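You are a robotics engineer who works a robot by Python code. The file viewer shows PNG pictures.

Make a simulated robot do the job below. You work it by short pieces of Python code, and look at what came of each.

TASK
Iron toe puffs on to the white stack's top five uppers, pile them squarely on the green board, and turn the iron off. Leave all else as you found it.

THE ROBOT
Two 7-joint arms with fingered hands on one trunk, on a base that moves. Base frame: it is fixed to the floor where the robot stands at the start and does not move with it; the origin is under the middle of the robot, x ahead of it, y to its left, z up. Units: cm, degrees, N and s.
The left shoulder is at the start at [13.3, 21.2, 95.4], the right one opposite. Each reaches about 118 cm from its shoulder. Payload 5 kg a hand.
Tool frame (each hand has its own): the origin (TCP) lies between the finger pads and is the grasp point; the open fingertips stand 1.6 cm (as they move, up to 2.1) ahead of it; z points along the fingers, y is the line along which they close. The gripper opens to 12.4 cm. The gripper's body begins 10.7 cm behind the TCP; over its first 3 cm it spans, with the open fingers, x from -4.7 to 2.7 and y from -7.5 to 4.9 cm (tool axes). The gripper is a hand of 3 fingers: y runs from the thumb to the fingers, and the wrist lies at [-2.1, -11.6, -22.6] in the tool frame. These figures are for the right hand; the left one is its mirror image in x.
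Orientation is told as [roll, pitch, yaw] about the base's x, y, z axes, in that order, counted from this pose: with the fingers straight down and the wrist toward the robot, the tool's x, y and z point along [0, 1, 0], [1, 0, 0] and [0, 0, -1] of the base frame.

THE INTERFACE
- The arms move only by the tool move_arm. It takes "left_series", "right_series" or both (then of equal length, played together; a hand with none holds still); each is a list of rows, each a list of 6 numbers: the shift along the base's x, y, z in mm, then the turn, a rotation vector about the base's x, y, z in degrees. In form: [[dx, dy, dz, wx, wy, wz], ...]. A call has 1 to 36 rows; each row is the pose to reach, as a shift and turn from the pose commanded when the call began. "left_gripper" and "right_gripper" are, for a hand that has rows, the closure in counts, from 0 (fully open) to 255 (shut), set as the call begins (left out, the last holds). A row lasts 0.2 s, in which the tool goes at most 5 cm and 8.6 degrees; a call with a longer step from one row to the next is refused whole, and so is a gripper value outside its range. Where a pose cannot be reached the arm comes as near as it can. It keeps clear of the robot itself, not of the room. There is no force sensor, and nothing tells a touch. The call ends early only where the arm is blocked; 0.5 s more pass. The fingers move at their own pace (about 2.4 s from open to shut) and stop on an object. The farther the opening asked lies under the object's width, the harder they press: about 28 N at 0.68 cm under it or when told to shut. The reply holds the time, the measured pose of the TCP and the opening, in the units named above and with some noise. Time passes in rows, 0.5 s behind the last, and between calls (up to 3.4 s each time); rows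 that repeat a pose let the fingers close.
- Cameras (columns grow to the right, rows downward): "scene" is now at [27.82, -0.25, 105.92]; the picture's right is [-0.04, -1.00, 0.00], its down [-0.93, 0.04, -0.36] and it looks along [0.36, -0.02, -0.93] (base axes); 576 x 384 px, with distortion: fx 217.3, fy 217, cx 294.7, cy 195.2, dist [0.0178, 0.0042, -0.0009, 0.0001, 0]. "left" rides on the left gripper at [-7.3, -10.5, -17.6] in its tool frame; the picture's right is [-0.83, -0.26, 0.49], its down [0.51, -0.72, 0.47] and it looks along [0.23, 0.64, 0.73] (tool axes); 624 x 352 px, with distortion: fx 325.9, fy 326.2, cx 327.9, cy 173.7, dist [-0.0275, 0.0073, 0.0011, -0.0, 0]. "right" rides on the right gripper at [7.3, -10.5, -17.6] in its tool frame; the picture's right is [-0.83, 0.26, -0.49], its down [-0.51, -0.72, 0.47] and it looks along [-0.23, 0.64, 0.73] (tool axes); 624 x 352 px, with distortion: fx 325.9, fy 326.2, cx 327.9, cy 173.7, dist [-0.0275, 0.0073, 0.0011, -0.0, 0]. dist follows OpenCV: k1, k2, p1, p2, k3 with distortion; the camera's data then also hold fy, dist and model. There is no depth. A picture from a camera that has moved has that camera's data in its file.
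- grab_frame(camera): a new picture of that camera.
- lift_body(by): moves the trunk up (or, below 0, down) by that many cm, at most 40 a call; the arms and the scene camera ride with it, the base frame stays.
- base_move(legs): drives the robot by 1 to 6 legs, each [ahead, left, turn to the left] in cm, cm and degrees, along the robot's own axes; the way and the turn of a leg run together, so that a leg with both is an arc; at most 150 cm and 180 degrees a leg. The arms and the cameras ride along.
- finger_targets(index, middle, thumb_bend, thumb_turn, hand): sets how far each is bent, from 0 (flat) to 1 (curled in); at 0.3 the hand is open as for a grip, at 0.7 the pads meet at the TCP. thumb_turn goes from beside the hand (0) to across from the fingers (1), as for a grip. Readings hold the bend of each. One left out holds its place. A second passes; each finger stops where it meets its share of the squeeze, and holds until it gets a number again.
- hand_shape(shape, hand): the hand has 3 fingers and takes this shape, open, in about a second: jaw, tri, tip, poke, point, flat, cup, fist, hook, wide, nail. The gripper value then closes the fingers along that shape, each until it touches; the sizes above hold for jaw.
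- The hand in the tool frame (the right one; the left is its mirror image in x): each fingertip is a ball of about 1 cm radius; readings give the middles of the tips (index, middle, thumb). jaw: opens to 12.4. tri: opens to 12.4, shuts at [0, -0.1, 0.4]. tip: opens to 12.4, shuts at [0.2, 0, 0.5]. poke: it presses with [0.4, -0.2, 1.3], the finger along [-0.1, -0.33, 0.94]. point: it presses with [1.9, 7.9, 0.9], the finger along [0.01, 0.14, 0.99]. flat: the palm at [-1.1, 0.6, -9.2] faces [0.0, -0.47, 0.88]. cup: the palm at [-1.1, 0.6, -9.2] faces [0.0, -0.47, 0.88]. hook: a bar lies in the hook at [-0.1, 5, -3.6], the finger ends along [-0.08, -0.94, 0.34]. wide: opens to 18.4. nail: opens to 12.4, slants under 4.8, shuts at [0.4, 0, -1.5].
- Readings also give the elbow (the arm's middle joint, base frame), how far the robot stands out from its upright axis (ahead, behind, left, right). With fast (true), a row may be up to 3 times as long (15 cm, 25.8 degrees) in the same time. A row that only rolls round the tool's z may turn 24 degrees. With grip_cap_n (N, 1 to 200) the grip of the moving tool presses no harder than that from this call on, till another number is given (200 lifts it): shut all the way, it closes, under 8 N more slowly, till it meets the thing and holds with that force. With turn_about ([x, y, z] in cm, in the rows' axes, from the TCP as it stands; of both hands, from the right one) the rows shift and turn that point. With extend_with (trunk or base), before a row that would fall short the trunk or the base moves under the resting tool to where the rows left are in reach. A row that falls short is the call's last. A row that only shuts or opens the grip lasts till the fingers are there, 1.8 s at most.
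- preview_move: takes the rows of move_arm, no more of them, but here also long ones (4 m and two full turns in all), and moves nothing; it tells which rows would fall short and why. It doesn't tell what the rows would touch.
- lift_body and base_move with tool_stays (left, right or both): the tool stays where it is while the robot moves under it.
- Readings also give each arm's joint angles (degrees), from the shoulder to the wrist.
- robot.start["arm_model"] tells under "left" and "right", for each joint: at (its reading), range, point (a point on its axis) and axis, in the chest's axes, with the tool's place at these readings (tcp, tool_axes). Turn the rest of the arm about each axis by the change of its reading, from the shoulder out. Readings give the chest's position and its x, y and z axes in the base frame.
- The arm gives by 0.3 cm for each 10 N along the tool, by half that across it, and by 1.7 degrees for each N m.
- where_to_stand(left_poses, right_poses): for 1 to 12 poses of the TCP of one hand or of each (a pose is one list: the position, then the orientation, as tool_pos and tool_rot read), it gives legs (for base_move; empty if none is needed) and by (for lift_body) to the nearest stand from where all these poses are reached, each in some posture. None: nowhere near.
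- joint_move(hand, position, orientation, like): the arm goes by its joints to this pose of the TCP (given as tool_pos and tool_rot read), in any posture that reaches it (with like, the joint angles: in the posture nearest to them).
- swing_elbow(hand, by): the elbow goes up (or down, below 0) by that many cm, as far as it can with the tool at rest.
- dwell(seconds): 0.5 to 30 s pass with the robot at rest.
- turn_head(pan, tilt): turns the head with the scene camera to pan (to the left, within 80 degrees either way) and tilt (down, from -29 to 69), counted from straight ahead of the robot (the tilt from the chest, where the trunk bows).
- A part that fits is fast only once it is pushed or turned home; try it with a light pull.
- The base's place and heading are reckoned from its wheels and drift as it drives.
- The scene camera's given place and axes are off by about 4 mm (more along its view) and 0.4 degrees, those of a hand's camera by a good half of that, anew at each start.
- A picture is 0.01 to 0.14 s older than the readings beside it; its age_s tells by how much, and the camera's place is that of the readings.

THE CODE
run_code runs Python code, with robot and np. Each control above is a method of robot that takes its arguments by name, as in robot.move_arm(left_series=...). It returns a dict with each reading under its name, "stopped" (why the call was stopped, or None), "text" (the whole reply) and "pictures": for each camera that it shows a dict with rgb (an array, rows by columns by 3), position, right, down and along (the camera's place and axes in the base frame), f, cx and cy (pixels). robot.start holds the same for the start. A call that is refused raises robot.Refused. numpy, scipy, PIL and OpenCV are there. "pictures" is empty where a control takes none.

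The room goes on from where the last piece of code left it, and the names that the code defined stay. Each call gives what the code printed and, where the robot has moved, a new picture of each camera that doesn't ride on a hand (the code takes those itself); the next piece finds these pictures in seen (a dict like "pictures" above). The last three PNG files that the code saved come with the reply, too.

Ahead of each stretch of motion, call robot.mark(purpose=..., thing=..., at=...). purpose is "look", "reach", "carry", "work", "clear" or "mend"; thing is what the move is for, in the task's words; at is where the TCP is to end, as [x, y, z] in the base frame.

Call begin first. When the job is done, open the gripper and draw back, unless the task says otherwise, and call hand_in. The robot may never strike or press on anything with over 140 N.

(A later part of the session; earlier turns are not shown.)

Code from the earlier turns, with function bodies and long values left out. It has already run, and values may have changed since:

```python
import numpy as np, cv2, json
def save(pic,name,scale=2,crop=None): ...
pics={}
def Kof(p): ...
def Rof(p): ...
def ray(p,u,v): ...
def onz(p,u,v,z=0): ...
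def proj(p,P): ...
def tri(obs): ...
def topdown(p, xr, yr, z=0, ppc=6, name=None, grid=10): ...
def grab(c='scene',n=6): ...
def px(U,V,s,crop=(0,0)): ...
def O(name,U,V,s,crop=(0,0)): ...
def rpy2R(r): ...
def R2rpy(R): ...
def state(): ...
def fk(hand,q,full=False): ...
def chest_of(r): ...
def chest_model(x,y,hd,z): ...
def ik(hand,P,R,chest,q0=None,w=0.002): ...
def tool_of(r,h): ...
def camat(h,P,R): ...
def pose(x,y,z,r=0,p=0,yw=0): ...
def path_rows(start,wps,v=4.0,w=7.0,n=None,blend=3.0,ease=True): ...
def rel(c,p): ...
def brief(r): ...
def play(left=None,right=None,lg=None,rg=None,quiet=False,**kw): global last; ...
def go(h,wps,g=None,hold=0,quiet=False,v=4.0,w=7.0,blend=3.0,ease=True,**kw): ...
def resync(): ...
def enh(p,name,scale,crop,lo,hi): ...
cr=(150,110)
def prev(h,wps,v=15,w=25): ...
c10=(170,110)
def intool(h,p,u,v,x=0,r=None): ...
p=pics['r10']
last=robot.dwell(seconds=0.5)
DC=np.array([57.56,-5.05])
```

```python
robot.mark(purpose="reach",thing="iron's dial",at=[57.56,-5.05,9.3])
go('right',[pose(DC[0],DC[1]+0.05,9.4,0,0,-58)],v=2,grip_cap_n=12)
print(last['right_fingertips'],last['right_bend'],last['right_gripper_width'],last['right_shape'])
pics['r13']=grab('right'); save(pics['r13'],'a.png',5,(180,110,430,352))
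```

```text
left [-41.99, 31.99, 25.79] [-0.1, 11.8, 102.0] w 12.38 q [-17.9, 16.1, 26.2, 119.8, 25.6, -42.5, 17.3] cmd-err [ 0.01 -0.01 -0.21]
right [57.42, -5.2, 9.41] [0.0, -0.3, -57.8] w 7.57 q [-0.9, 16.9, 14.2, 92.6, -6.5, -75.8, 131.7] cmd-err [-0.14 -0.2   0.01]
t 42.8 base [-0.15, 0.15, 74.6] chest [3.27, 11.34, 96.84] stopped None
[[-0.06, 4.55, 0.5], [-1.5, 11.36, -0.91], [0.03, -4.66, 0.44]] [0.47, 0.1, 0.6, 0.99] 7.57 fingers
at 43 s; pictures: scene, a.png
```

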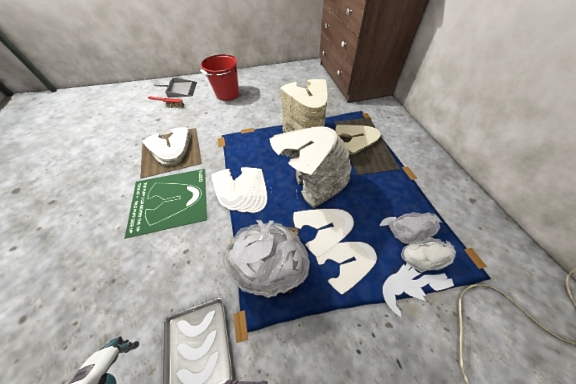

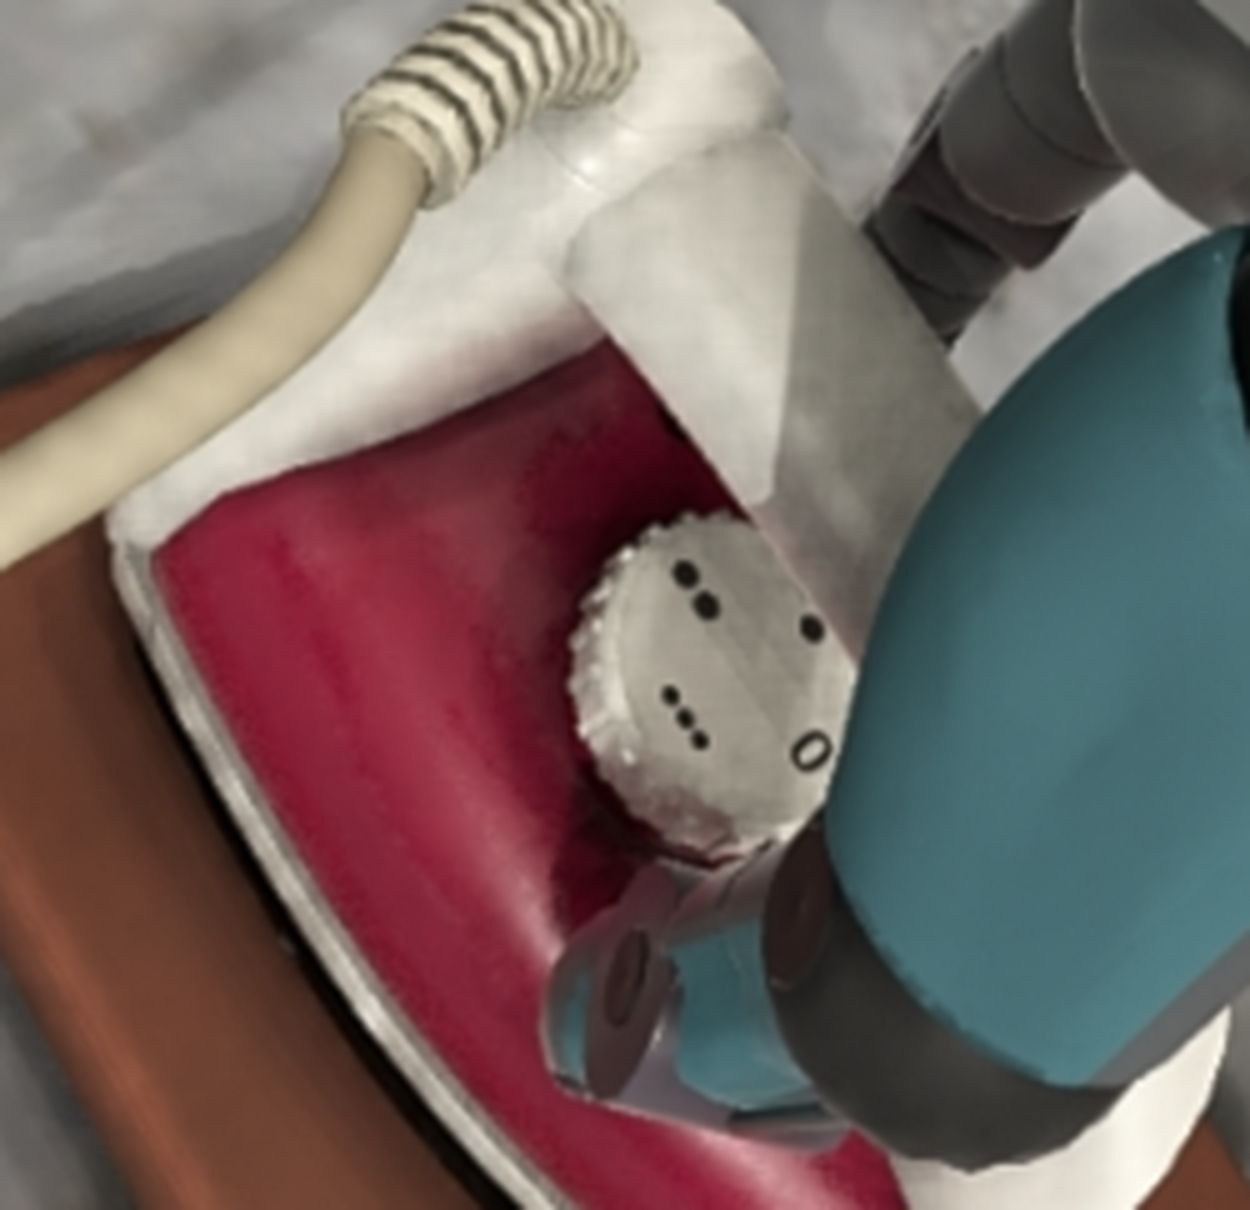

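```python
c13=(180,110)
A=[tri([O('r9',*a,7,cr),O('r10',*b,6,c10),O('r13',*c,5,c13)]) for a,b,c in [((615,360),(542,915),(686,574)),((629,384),(565,941),(706,605)),((594,455),(556,1053),(686,717)),((700,494),(678,1052),(811,750))]]
for a in A: print(a)
m=[onz(pics['r13'],*px(U,V,5,c13),9.2) for U,V in [(696,590),(686,717),(811,750),(812,628)]]; print(m,np.mean(m,0))
robot.mark(purpose="work",thing="iron's dial",at=[57.56,-5.05,9.3])
last=robot.finger_targets(index=0.64,thumb_bend=0.68,hand='right'); print(last['right_fingertips'],last['right_bend'],last['right_gripper_width']); brief(last)
pics['r14']=grab('right'); save(pics['r14'],'a.png',5,(180,110,430,352))
```

```text
(array([59.12, -5.05,  9.19]), [array([ 1.1, -0.1]), array([-1.9,  0.9]), array([ 0.8, -0.3])])
(array([58.62, -5.04,  9.18]), [array([ 1. , -0.1]), array([-1.9,  0.8]), array([ 0.9, -0.1])])
(array([57.6 , -3.81,  9.17]), [array([ 1.1, -0.1]), array([-1.8,  0.9]), array([ 0.7, -0.2])])
(array([56.3 , -5.13,  9.19]), [array([ 0.9, -0. ]), array([-1.7,  0.7]), array([ 0.9, -0.1])])
[array([58.88, -4.96,  9.2 ]), array([57.62, -3.74,  9.2 ]), array([56.33, -5.07,  9.2 ]), array([57.59, -6.22,  9.2 ])] [57.61 -5.    9.2 ]
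[[0.94, 2.91, 0.7], [-1.5, 11.36, -0.91], [0.15, -2.8, 0.56]] [0.56, 0.1, 0.42, 0.99] 4.28
left [-42.0, 31.99, 25.79] [-0.2, 11.8, 102.0] w 12.38 q [-17.9, 16.1, 26.2, 119.8, 25.6, -42.5, 17.3] cmd-err [ 0.   -0.01 -0.21]
right [57.49, -4.94, 9.2] [0.1, -0.2, -57.8] w 4.28 q [-0.9, 16.9, 14.2, 92.7, -6.6, -75.8, 131.8] cmd-err [-0.07  0.06 -0.2 ]
t 44.1 base [-0.15, 0.16, 74.6] chest [3.26, 11.34, 96.84] stopped None
at 44 s; pictures: scene, a.png
```

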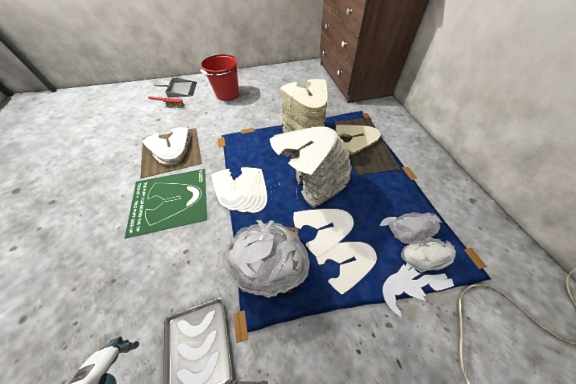

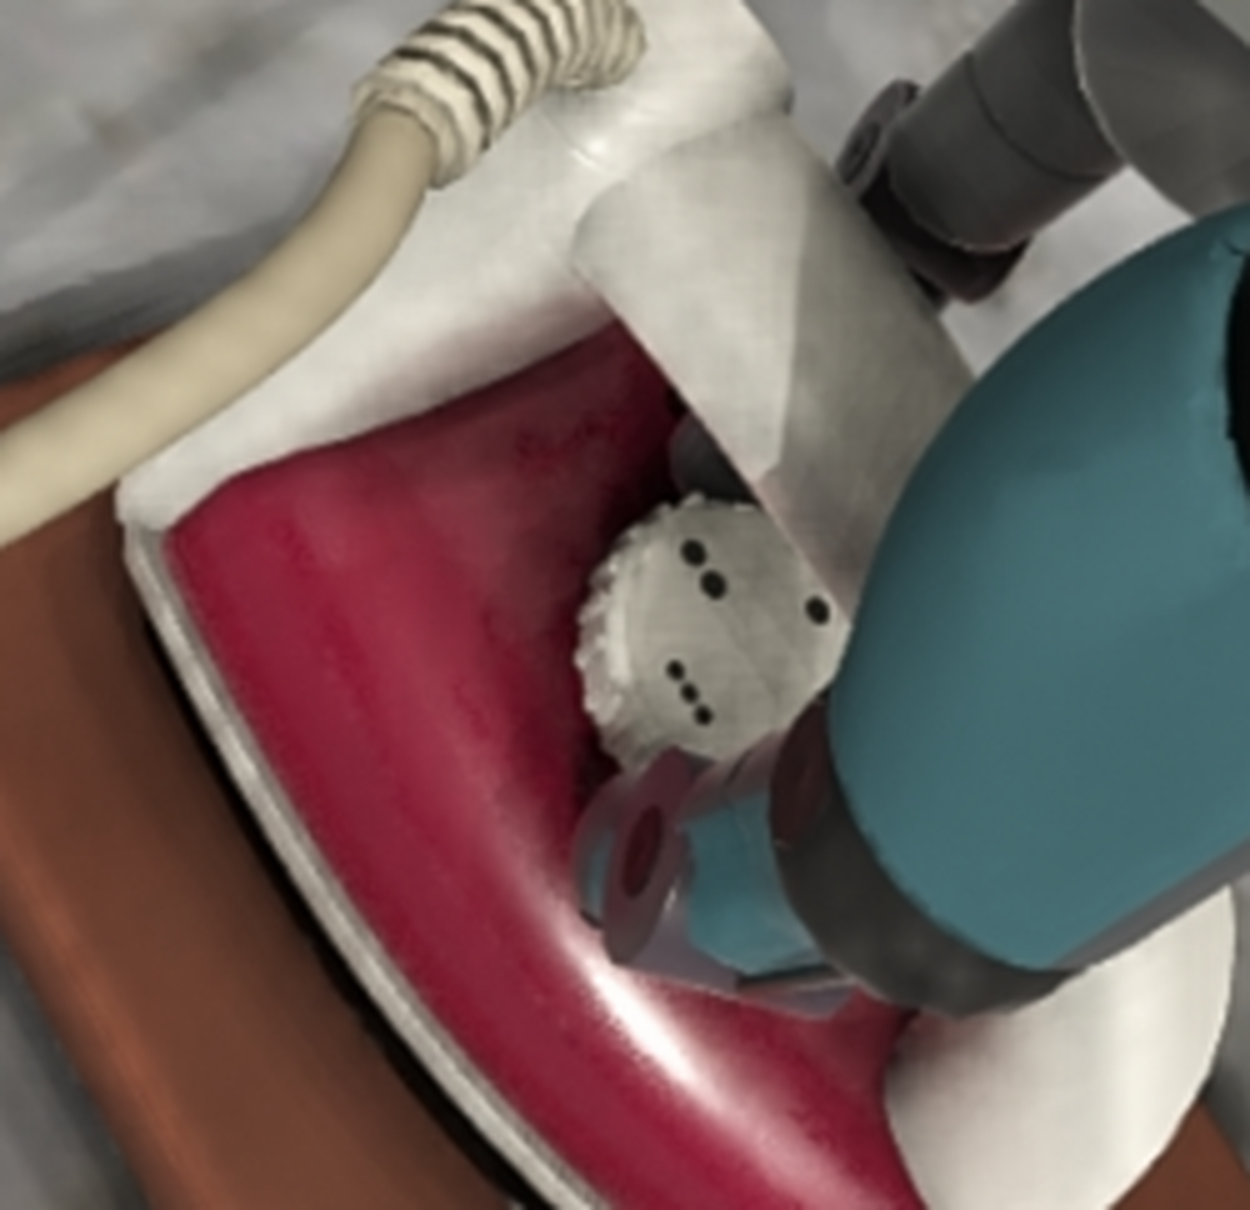

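```python
DC=np.array([57.58,-5.0])
go('right',[pose(DC[0],DC[1],9.4,0,0,-120)],w=7)
print(last['right_fingertips'],last['right_bend'],last['right_gripper_width'])
pics['r15']=p=grab('right'); save(p,'a.png',2.5); topdown(p,(50,68),(-14,4),9.2,50,'b.png',grid=1)
```

```text
left [-41.99, 31.99, 25.8] [-0.2, 11.8, 102.0] w 12.38 q [-18.0, 16.1, 26.3, 119.9, 25.6, -42.5, 17.3] cmd-err [ 0.01 -0.01 -0.2 ]
right [57.65, -5.0, 9.31] [0.0, 0.2, -120.1] w 4.2 q [15.3, 8.0, 38.0, 82.7, 7.9, -99.7, 154.2] cmd-err [ 0.07  0.   -0.09]
t 46.6 base [-0.14, 0.15, 74.6] chest [3.04, 11.48, 96.72] stopped None
[[0.95, 2.89, 0.67], [-1.5, 11.36, -0.91], [0.32, -2.81, 0.63]] [0.56, 0.1, 0.41, 0.99] 4.2
at 47 s; pictures: scene, a.png, b.png
```

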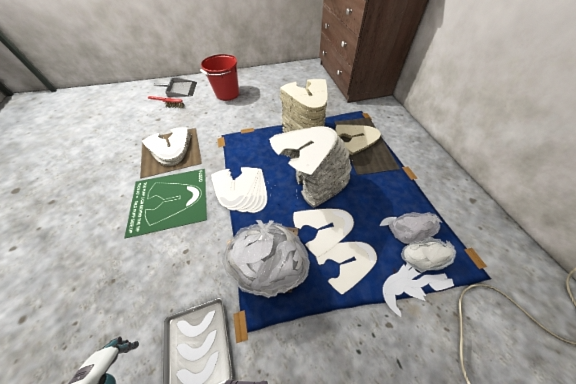

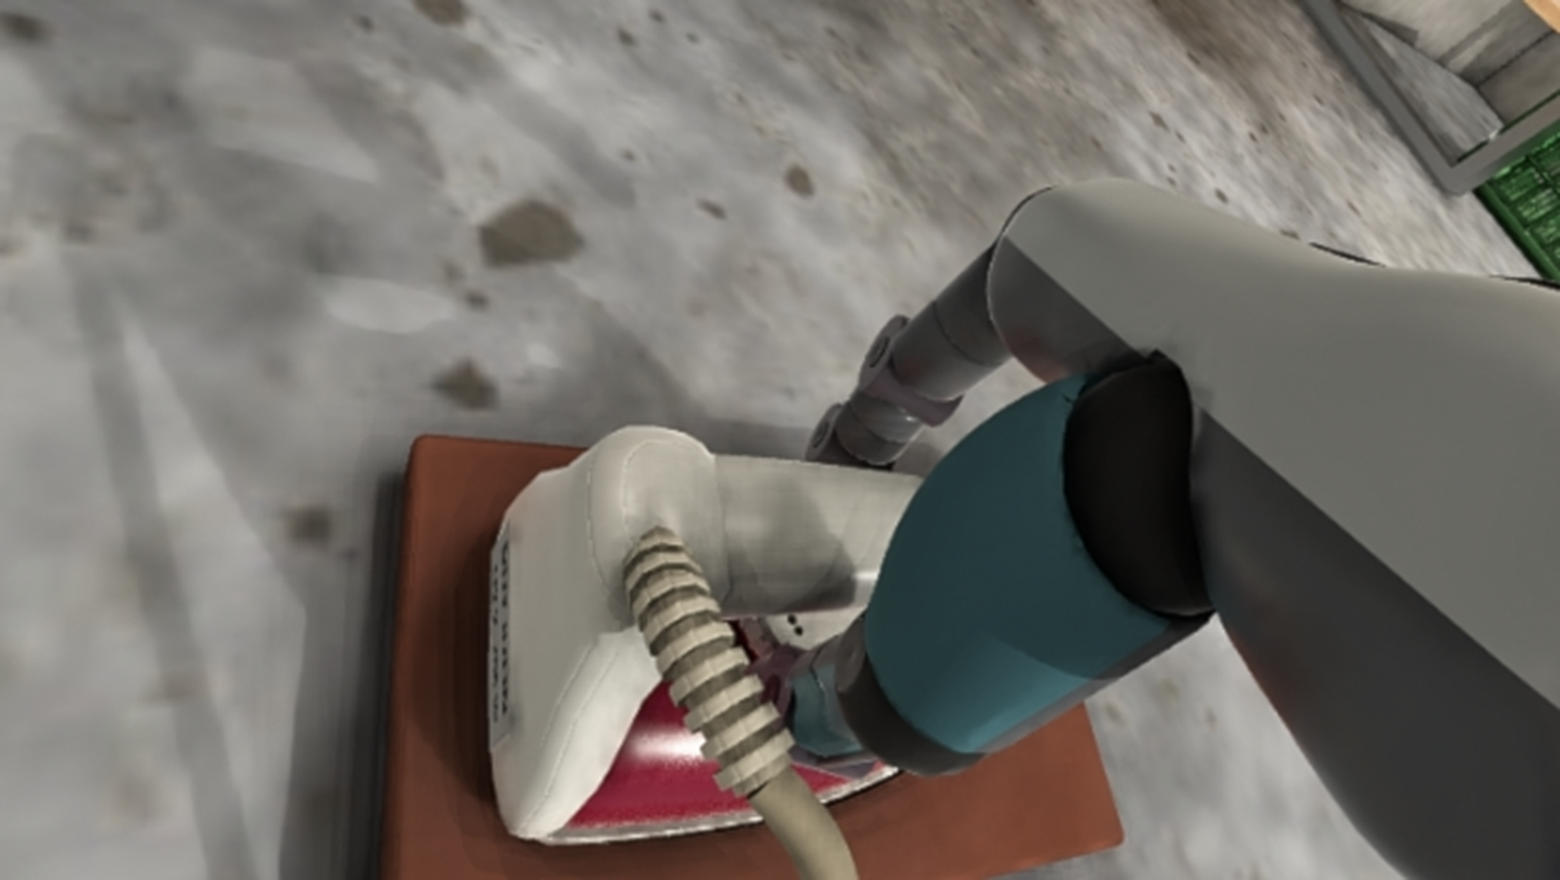

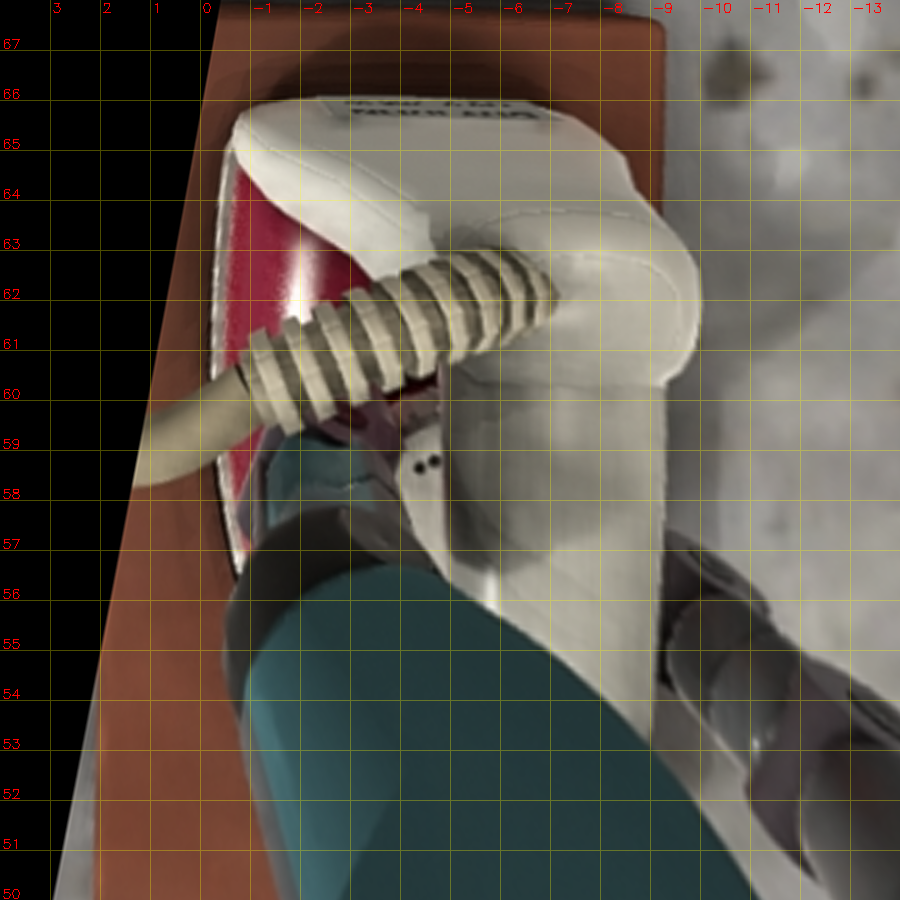

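```python
last=robot.finger_targets(index=0.46,thumb_bend=0.46,hand='right'); print(last['right_fingertips'],last['right_bend'],last['right_gripper_width'])
if last['right_gripper_width']>5.8:
    go('right',[pose(DC[0],DC[1],9.4,0,0,-60)],w=8)
    print(last['right_fingertips'],last['right_bend'],last['right_gripper_width'])
pics['r16']=p=grab('right'); save(p,'a.png',2.5); topdown(p,(50,68),(-14,4),9.2,50,'b.png',grid=1)
```

```text
[[0.88, 4.72, 0.51], [-1.5, 11.36, -0.91], [0.37, -3.12, 0.28]] [0.46, 0.1, 0.51, 0.99] 6.28
left [-42.0, 31.99, 25.8] [-0.2, 11.8, 102.0] w 12.38 q [-17.9, 16.1, 26.2, 119.8, 25.6, -42.5, 17.3] cmd-err [ 0.   -0.01 -0.2 ]
right [57.55, -5.01, 9.2] [-0.1, -0.1, -59.8] w 6.28 q [-0.3, 16.4, 15.1, 92.4, -5.8, -76.8, 131.8] cmd-err [-0.03 -0.01 -0.2 ]
t 50.2 base [-0.15, 0.15, 74.6] chest [3.08, 11.49, 96.77] stopped None
[[0.85, 4.61, 0.52], [-1.5, 11.36, -0.91], [0.37, -3.12, 0.28]] [0.46, 0.1, 0.58, 0.99] 6.28
at 50 s; pictures: scene, a.png, b.png
```

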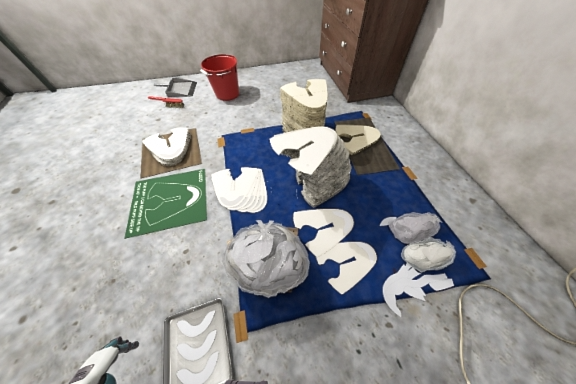

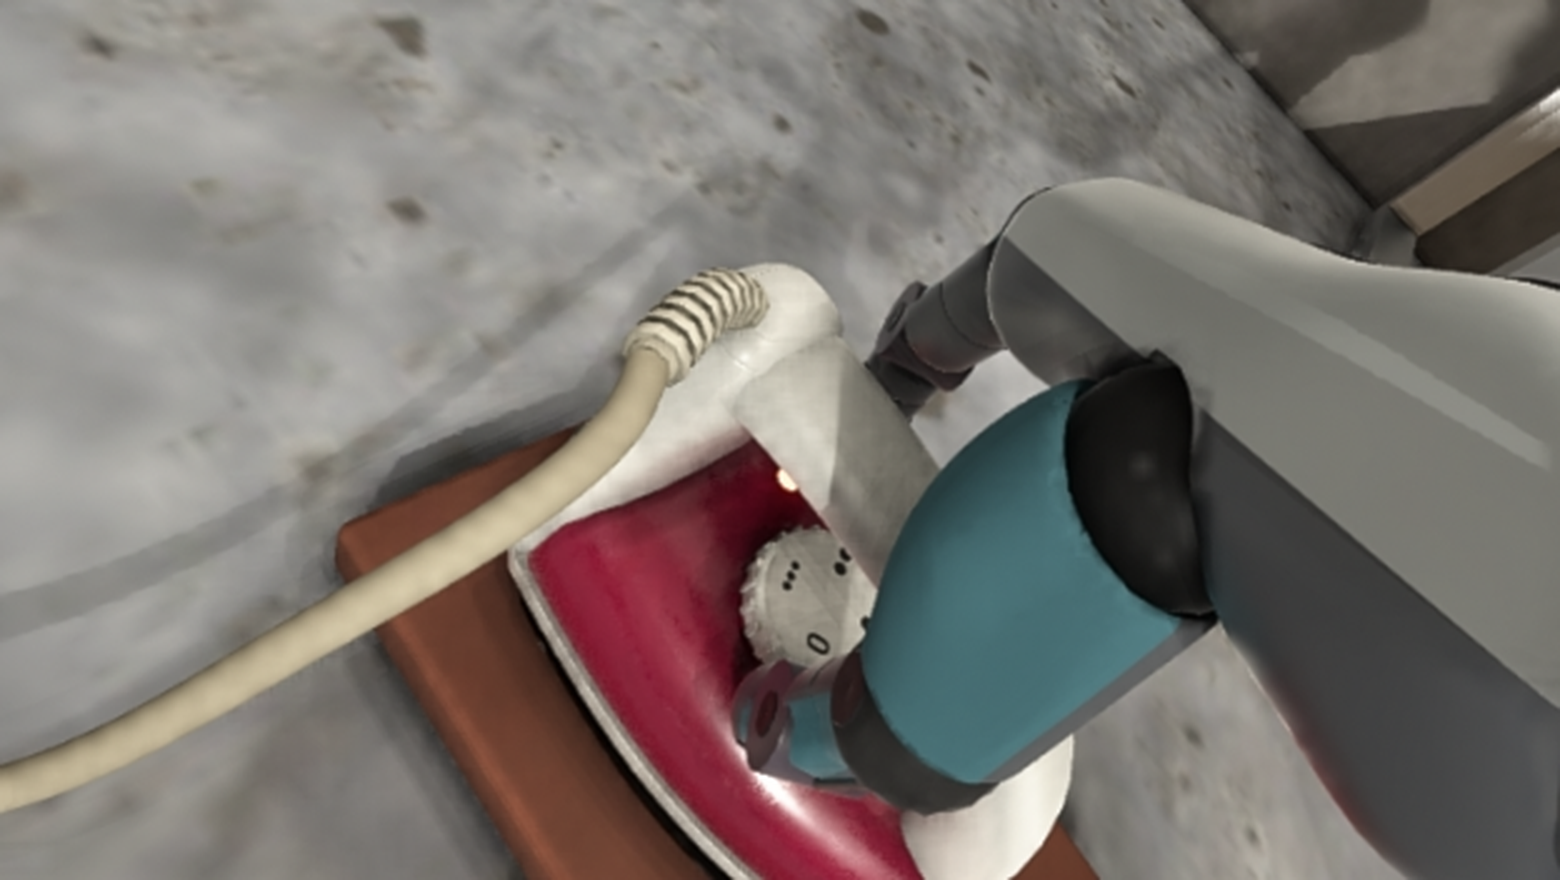

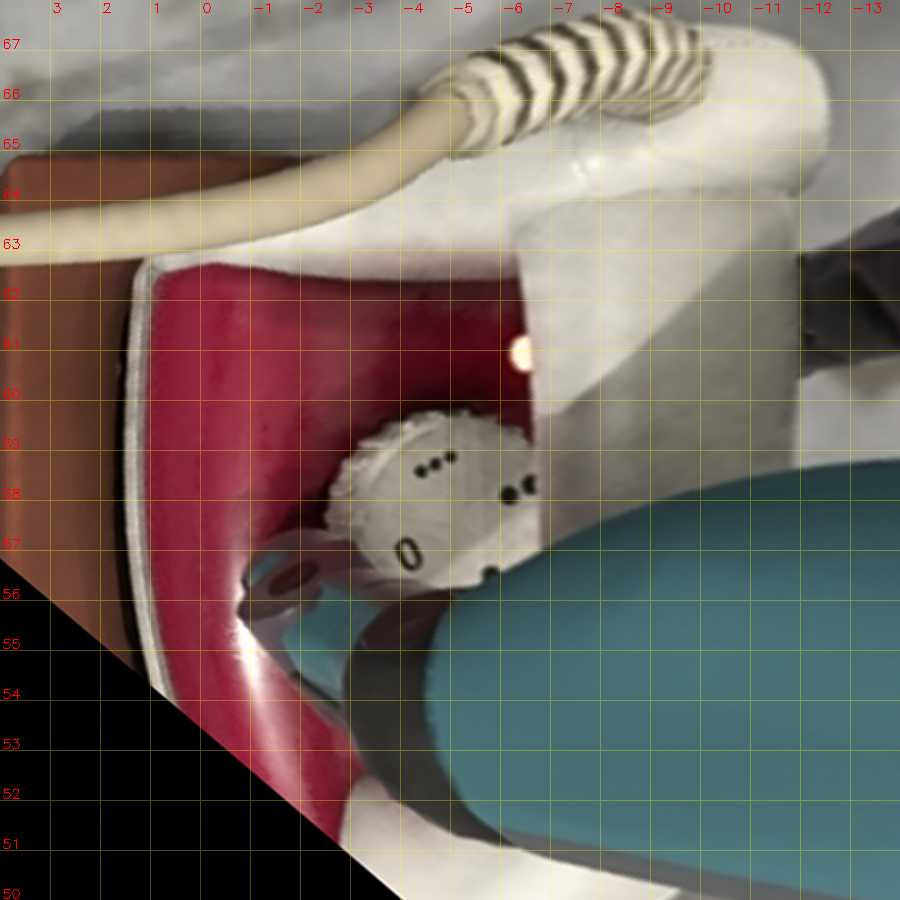

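```python
DC=np.array([57.6,-5.15])
last=robot.finger_targets(index=0.64,thumb_bend=0.68,hand='right'); print(last['right_fingertips'],last['right_bend'],last['right_gripper_width'])
go('right',[pose(DC[0],DC[1],9.4,0,0,-120)],w=7,quiet=True)
print(last['right_fingertips'],last['right_bend'],last['right_gripper_width'])
last=robot.finger_targets(index=0.46,thumb_bend=0.38,hand='right'); print(last['right_fingertips'],last['right_bend'],last['right_gripper_width'])
if last['right_gripper_width']>5.8:
    go('right',[pose(DC[0],DC[1],9.4,0,0,-61)],w=8)
    print(last['right_fingertips'],last['right_bend'],last['right_gripper_width'])
pics['r17']=p=grab('right'); save(p,'a.png',2.5); topdown(p,(50,68),(-14,4),9.2,50,'b.png',grid=1)
```

```text
[[0.91, 3.75, 0.58], [-1.5, 11.36, -0.91], [0.46, -2.06, 0.42]] [0.52, 0.1, 0.44, 0.99] 4.22
[[1.0, 3.7, 0.75], [-1.5, 11.36, -0.91], [0.4, -1.85, 0.44]] [0.51, 0.1, 0.46, 1.0] 4.14
[[0.88, 4.61, 0.55], [-1.5, 11.36, -0.91], [-0.2, -5.29, 0.41]] [0.46, 0.1, 0.35, 0.99] 8.47
left [-41.99, 32.0, 25.8] [-0.2, 11.8, 102.0] w 12.38 q [-18.0, 16.1, 26.3, 120.0, 25.6, -42.5, 17.3] cmd-err [ 0.01  0.   -0.2 ]
right [57.55, -5.18, 9.3] [-0.1, -0.3, -60.8] w 9.22 q [-0.4, 16.3, 15.4, 92.6, -5.5, -77.3, 132.2] cmd-err [-0.05 -0.03 -0.1 ]
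t 57.1 base [-0.15, 0.15, 74.6] chest [3.14, 11.5, 96.68] stopped None
[[0.88, 4.61, 0.55], [-1.5, 11.36, -0.91], [-0.28, -5.97, 0.42]] [0.46, 0.1, 0.37, 0.99] 9.22
at 57 s; pictures: scene, a.png, b.png
```

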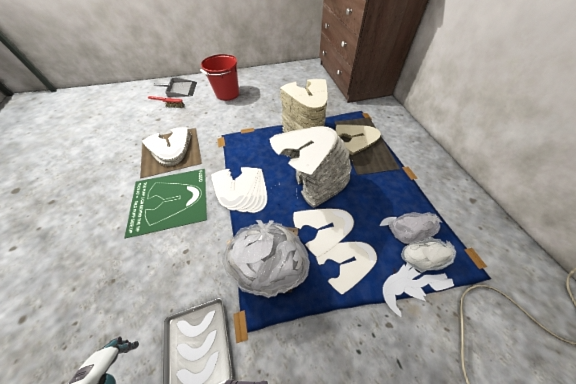

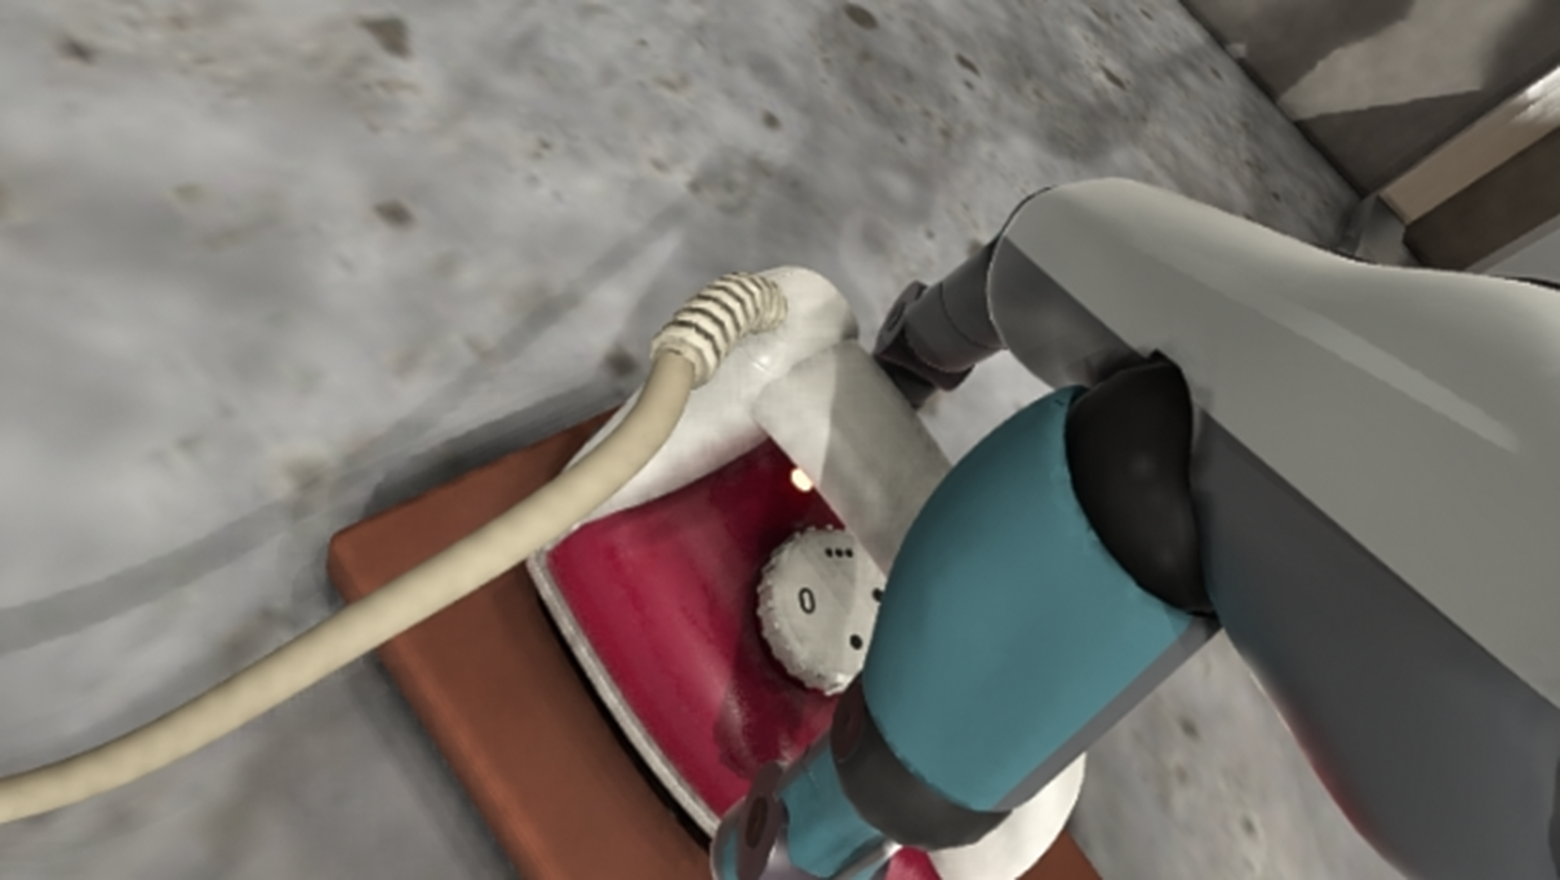

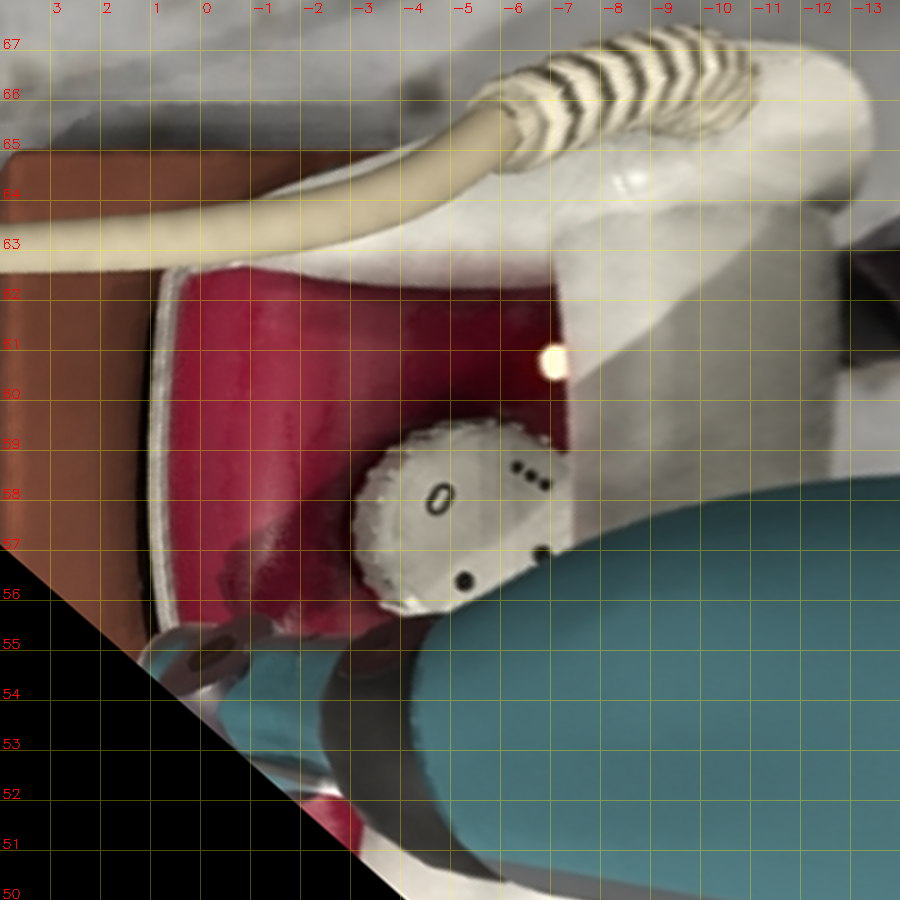

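```python
DC=np.array([57.42,-5.92])
def about(C,off,z,yaw):
    R=rpy2R([0,0,yaw]); P=np.array([C[0],C[1],z])-R@np.array([off[0],off[1],0]); return (P,R)
off=(0.45,-0.6)
go('right',[about(DC,off,9.4,-61)],v=1.5,quiet=True)
last=robot.finger_targets(index=0.64,thumb_bend=0.68,hand='right'); print(last['right_fingertips'],last['right_bend'],last['right_gripper_width'])
if last['right_gripper_width']>4.6:
    last=robot.dwell(seconds=0.5); print(last['right_fingertips'],last['right_bend'],last['right_gripper_width'])
go('right',[about(DC,off,9.4,y) for y in (-75,-90,-105,-118.5)],w=7,blend=0.1)
print(last['right_fingertips'],last['right_bend'],last['right_gripper_width'])
pics['r18']=p=grab('right'); save(p,'a.png',2.5); topdown(p,(50,68),(-14,4),9.2,50,'b.png',grid=1)
```

```text
[[0.9, 3.01, 0.69], [-1.5, 11.36, -0.91], [0.19, -2.89, 0.63]] [0.55, 0.1, 0.65, 0.99] 4.49
left [-41.99, 31.99, 25.8] [-0.2, 11.8, 102.0] w 12.38 q [-17.9, 16.1, 26.2, 119.8, 25.6, -42.5, 17.3] cmd-err [ 0.01 -0.01 -0.2 ]
right [56.73, -6.19, 9.13] [0.1, 0.1, -118.5] w 4.39 q [13.6, 7.5, 37.4, 83.7, 7.8, -98.6, 153.5] cmd-err [-0.01  0.04 -0.27]
t 61.8 base [-0.15, 0.15, 74.6] chest [3.07, 11.54, 96.83] stopped None
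[[0.88, 2.91, 0.63], [-1.5, 11.36, -0.91], [0.33, -2.91, 0.68]] [0.56, 0.1, 0.39, 0.99] 4.39
at 62 s; pictures: scene, a.png, b.png
```

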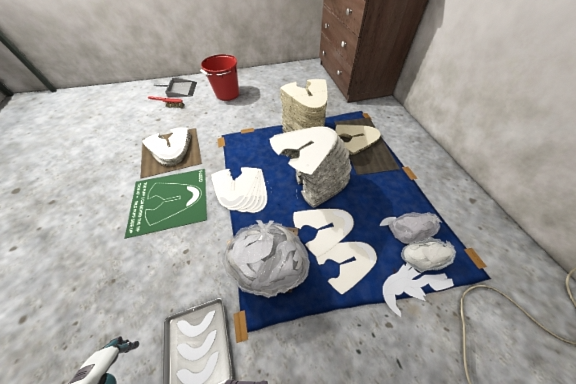

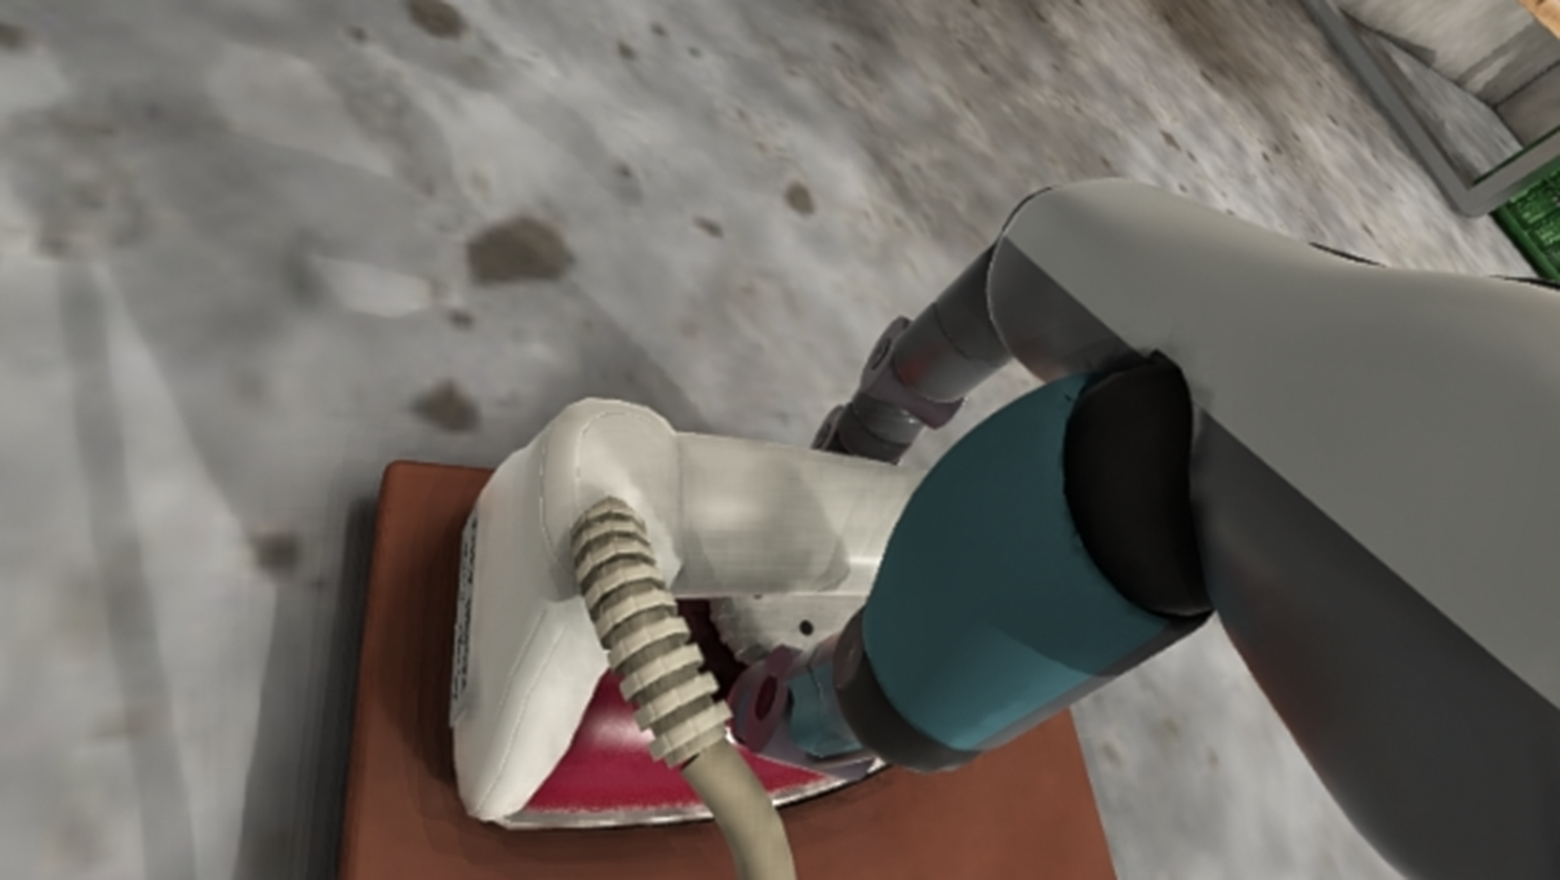

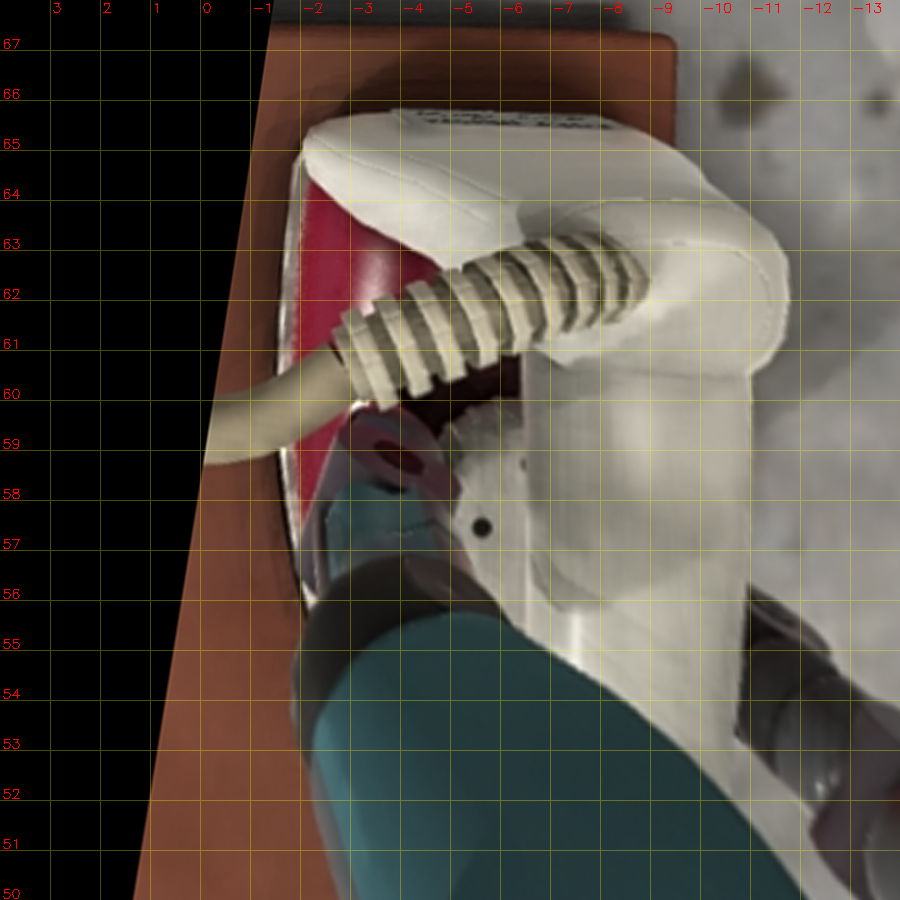

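```python
robot.mark(purpose="clear",thing="iron's dial",at=[53,-5,22])
last=robot.finger_targets(index=0.42,thumb_bend=0.40,hand='right'); print(last['right_fingertips'],last['right_bend'],last['right_gripper_width'])
go('right',[pose(57,-6.5,12,0,0,-100),pose(56.5,-6.5,18,0,0,-85),pose(52,-4,22,0,0,-65)],w=8,v=3,blend=1.5)
pics['r19']=p=grab('right'); save(p,'a.png',2.5); topdown(p,(46,68),(-16,4),9.2,45,'b.png',grid=1)
```

```text
[[0.74, 4.67, 0.61], [-1.5, 11.36, -0.91], [-0.06, -5.67, 0.37]] [0.45, 0.1, 0.44, 0.98] 8.93
left [-41.99, 32.0, 25.8] [-0.1, 11.8, 102.0] w 12.38 q [-18.0, 16.1, 26.2, 119.9, 25.6, -42.5, 17.3] cmd-err [ 0.01  0.   -0.2 ]
right [51.91, -4.12, 21.91] [0.2, -0.2, -64.9] w 9.6 q [-10.0, 14.7, 16.9, 115.5, -3.2, -92.5, 135.7] cmd-err [-0.09 -0.12 -0.09]
t 65.3 base [-0.15, 0.15, 74.6] chest [3.17, 11.32, 96.69] stopped None
at 65 s; pictures: scene, a.png, b.png
```

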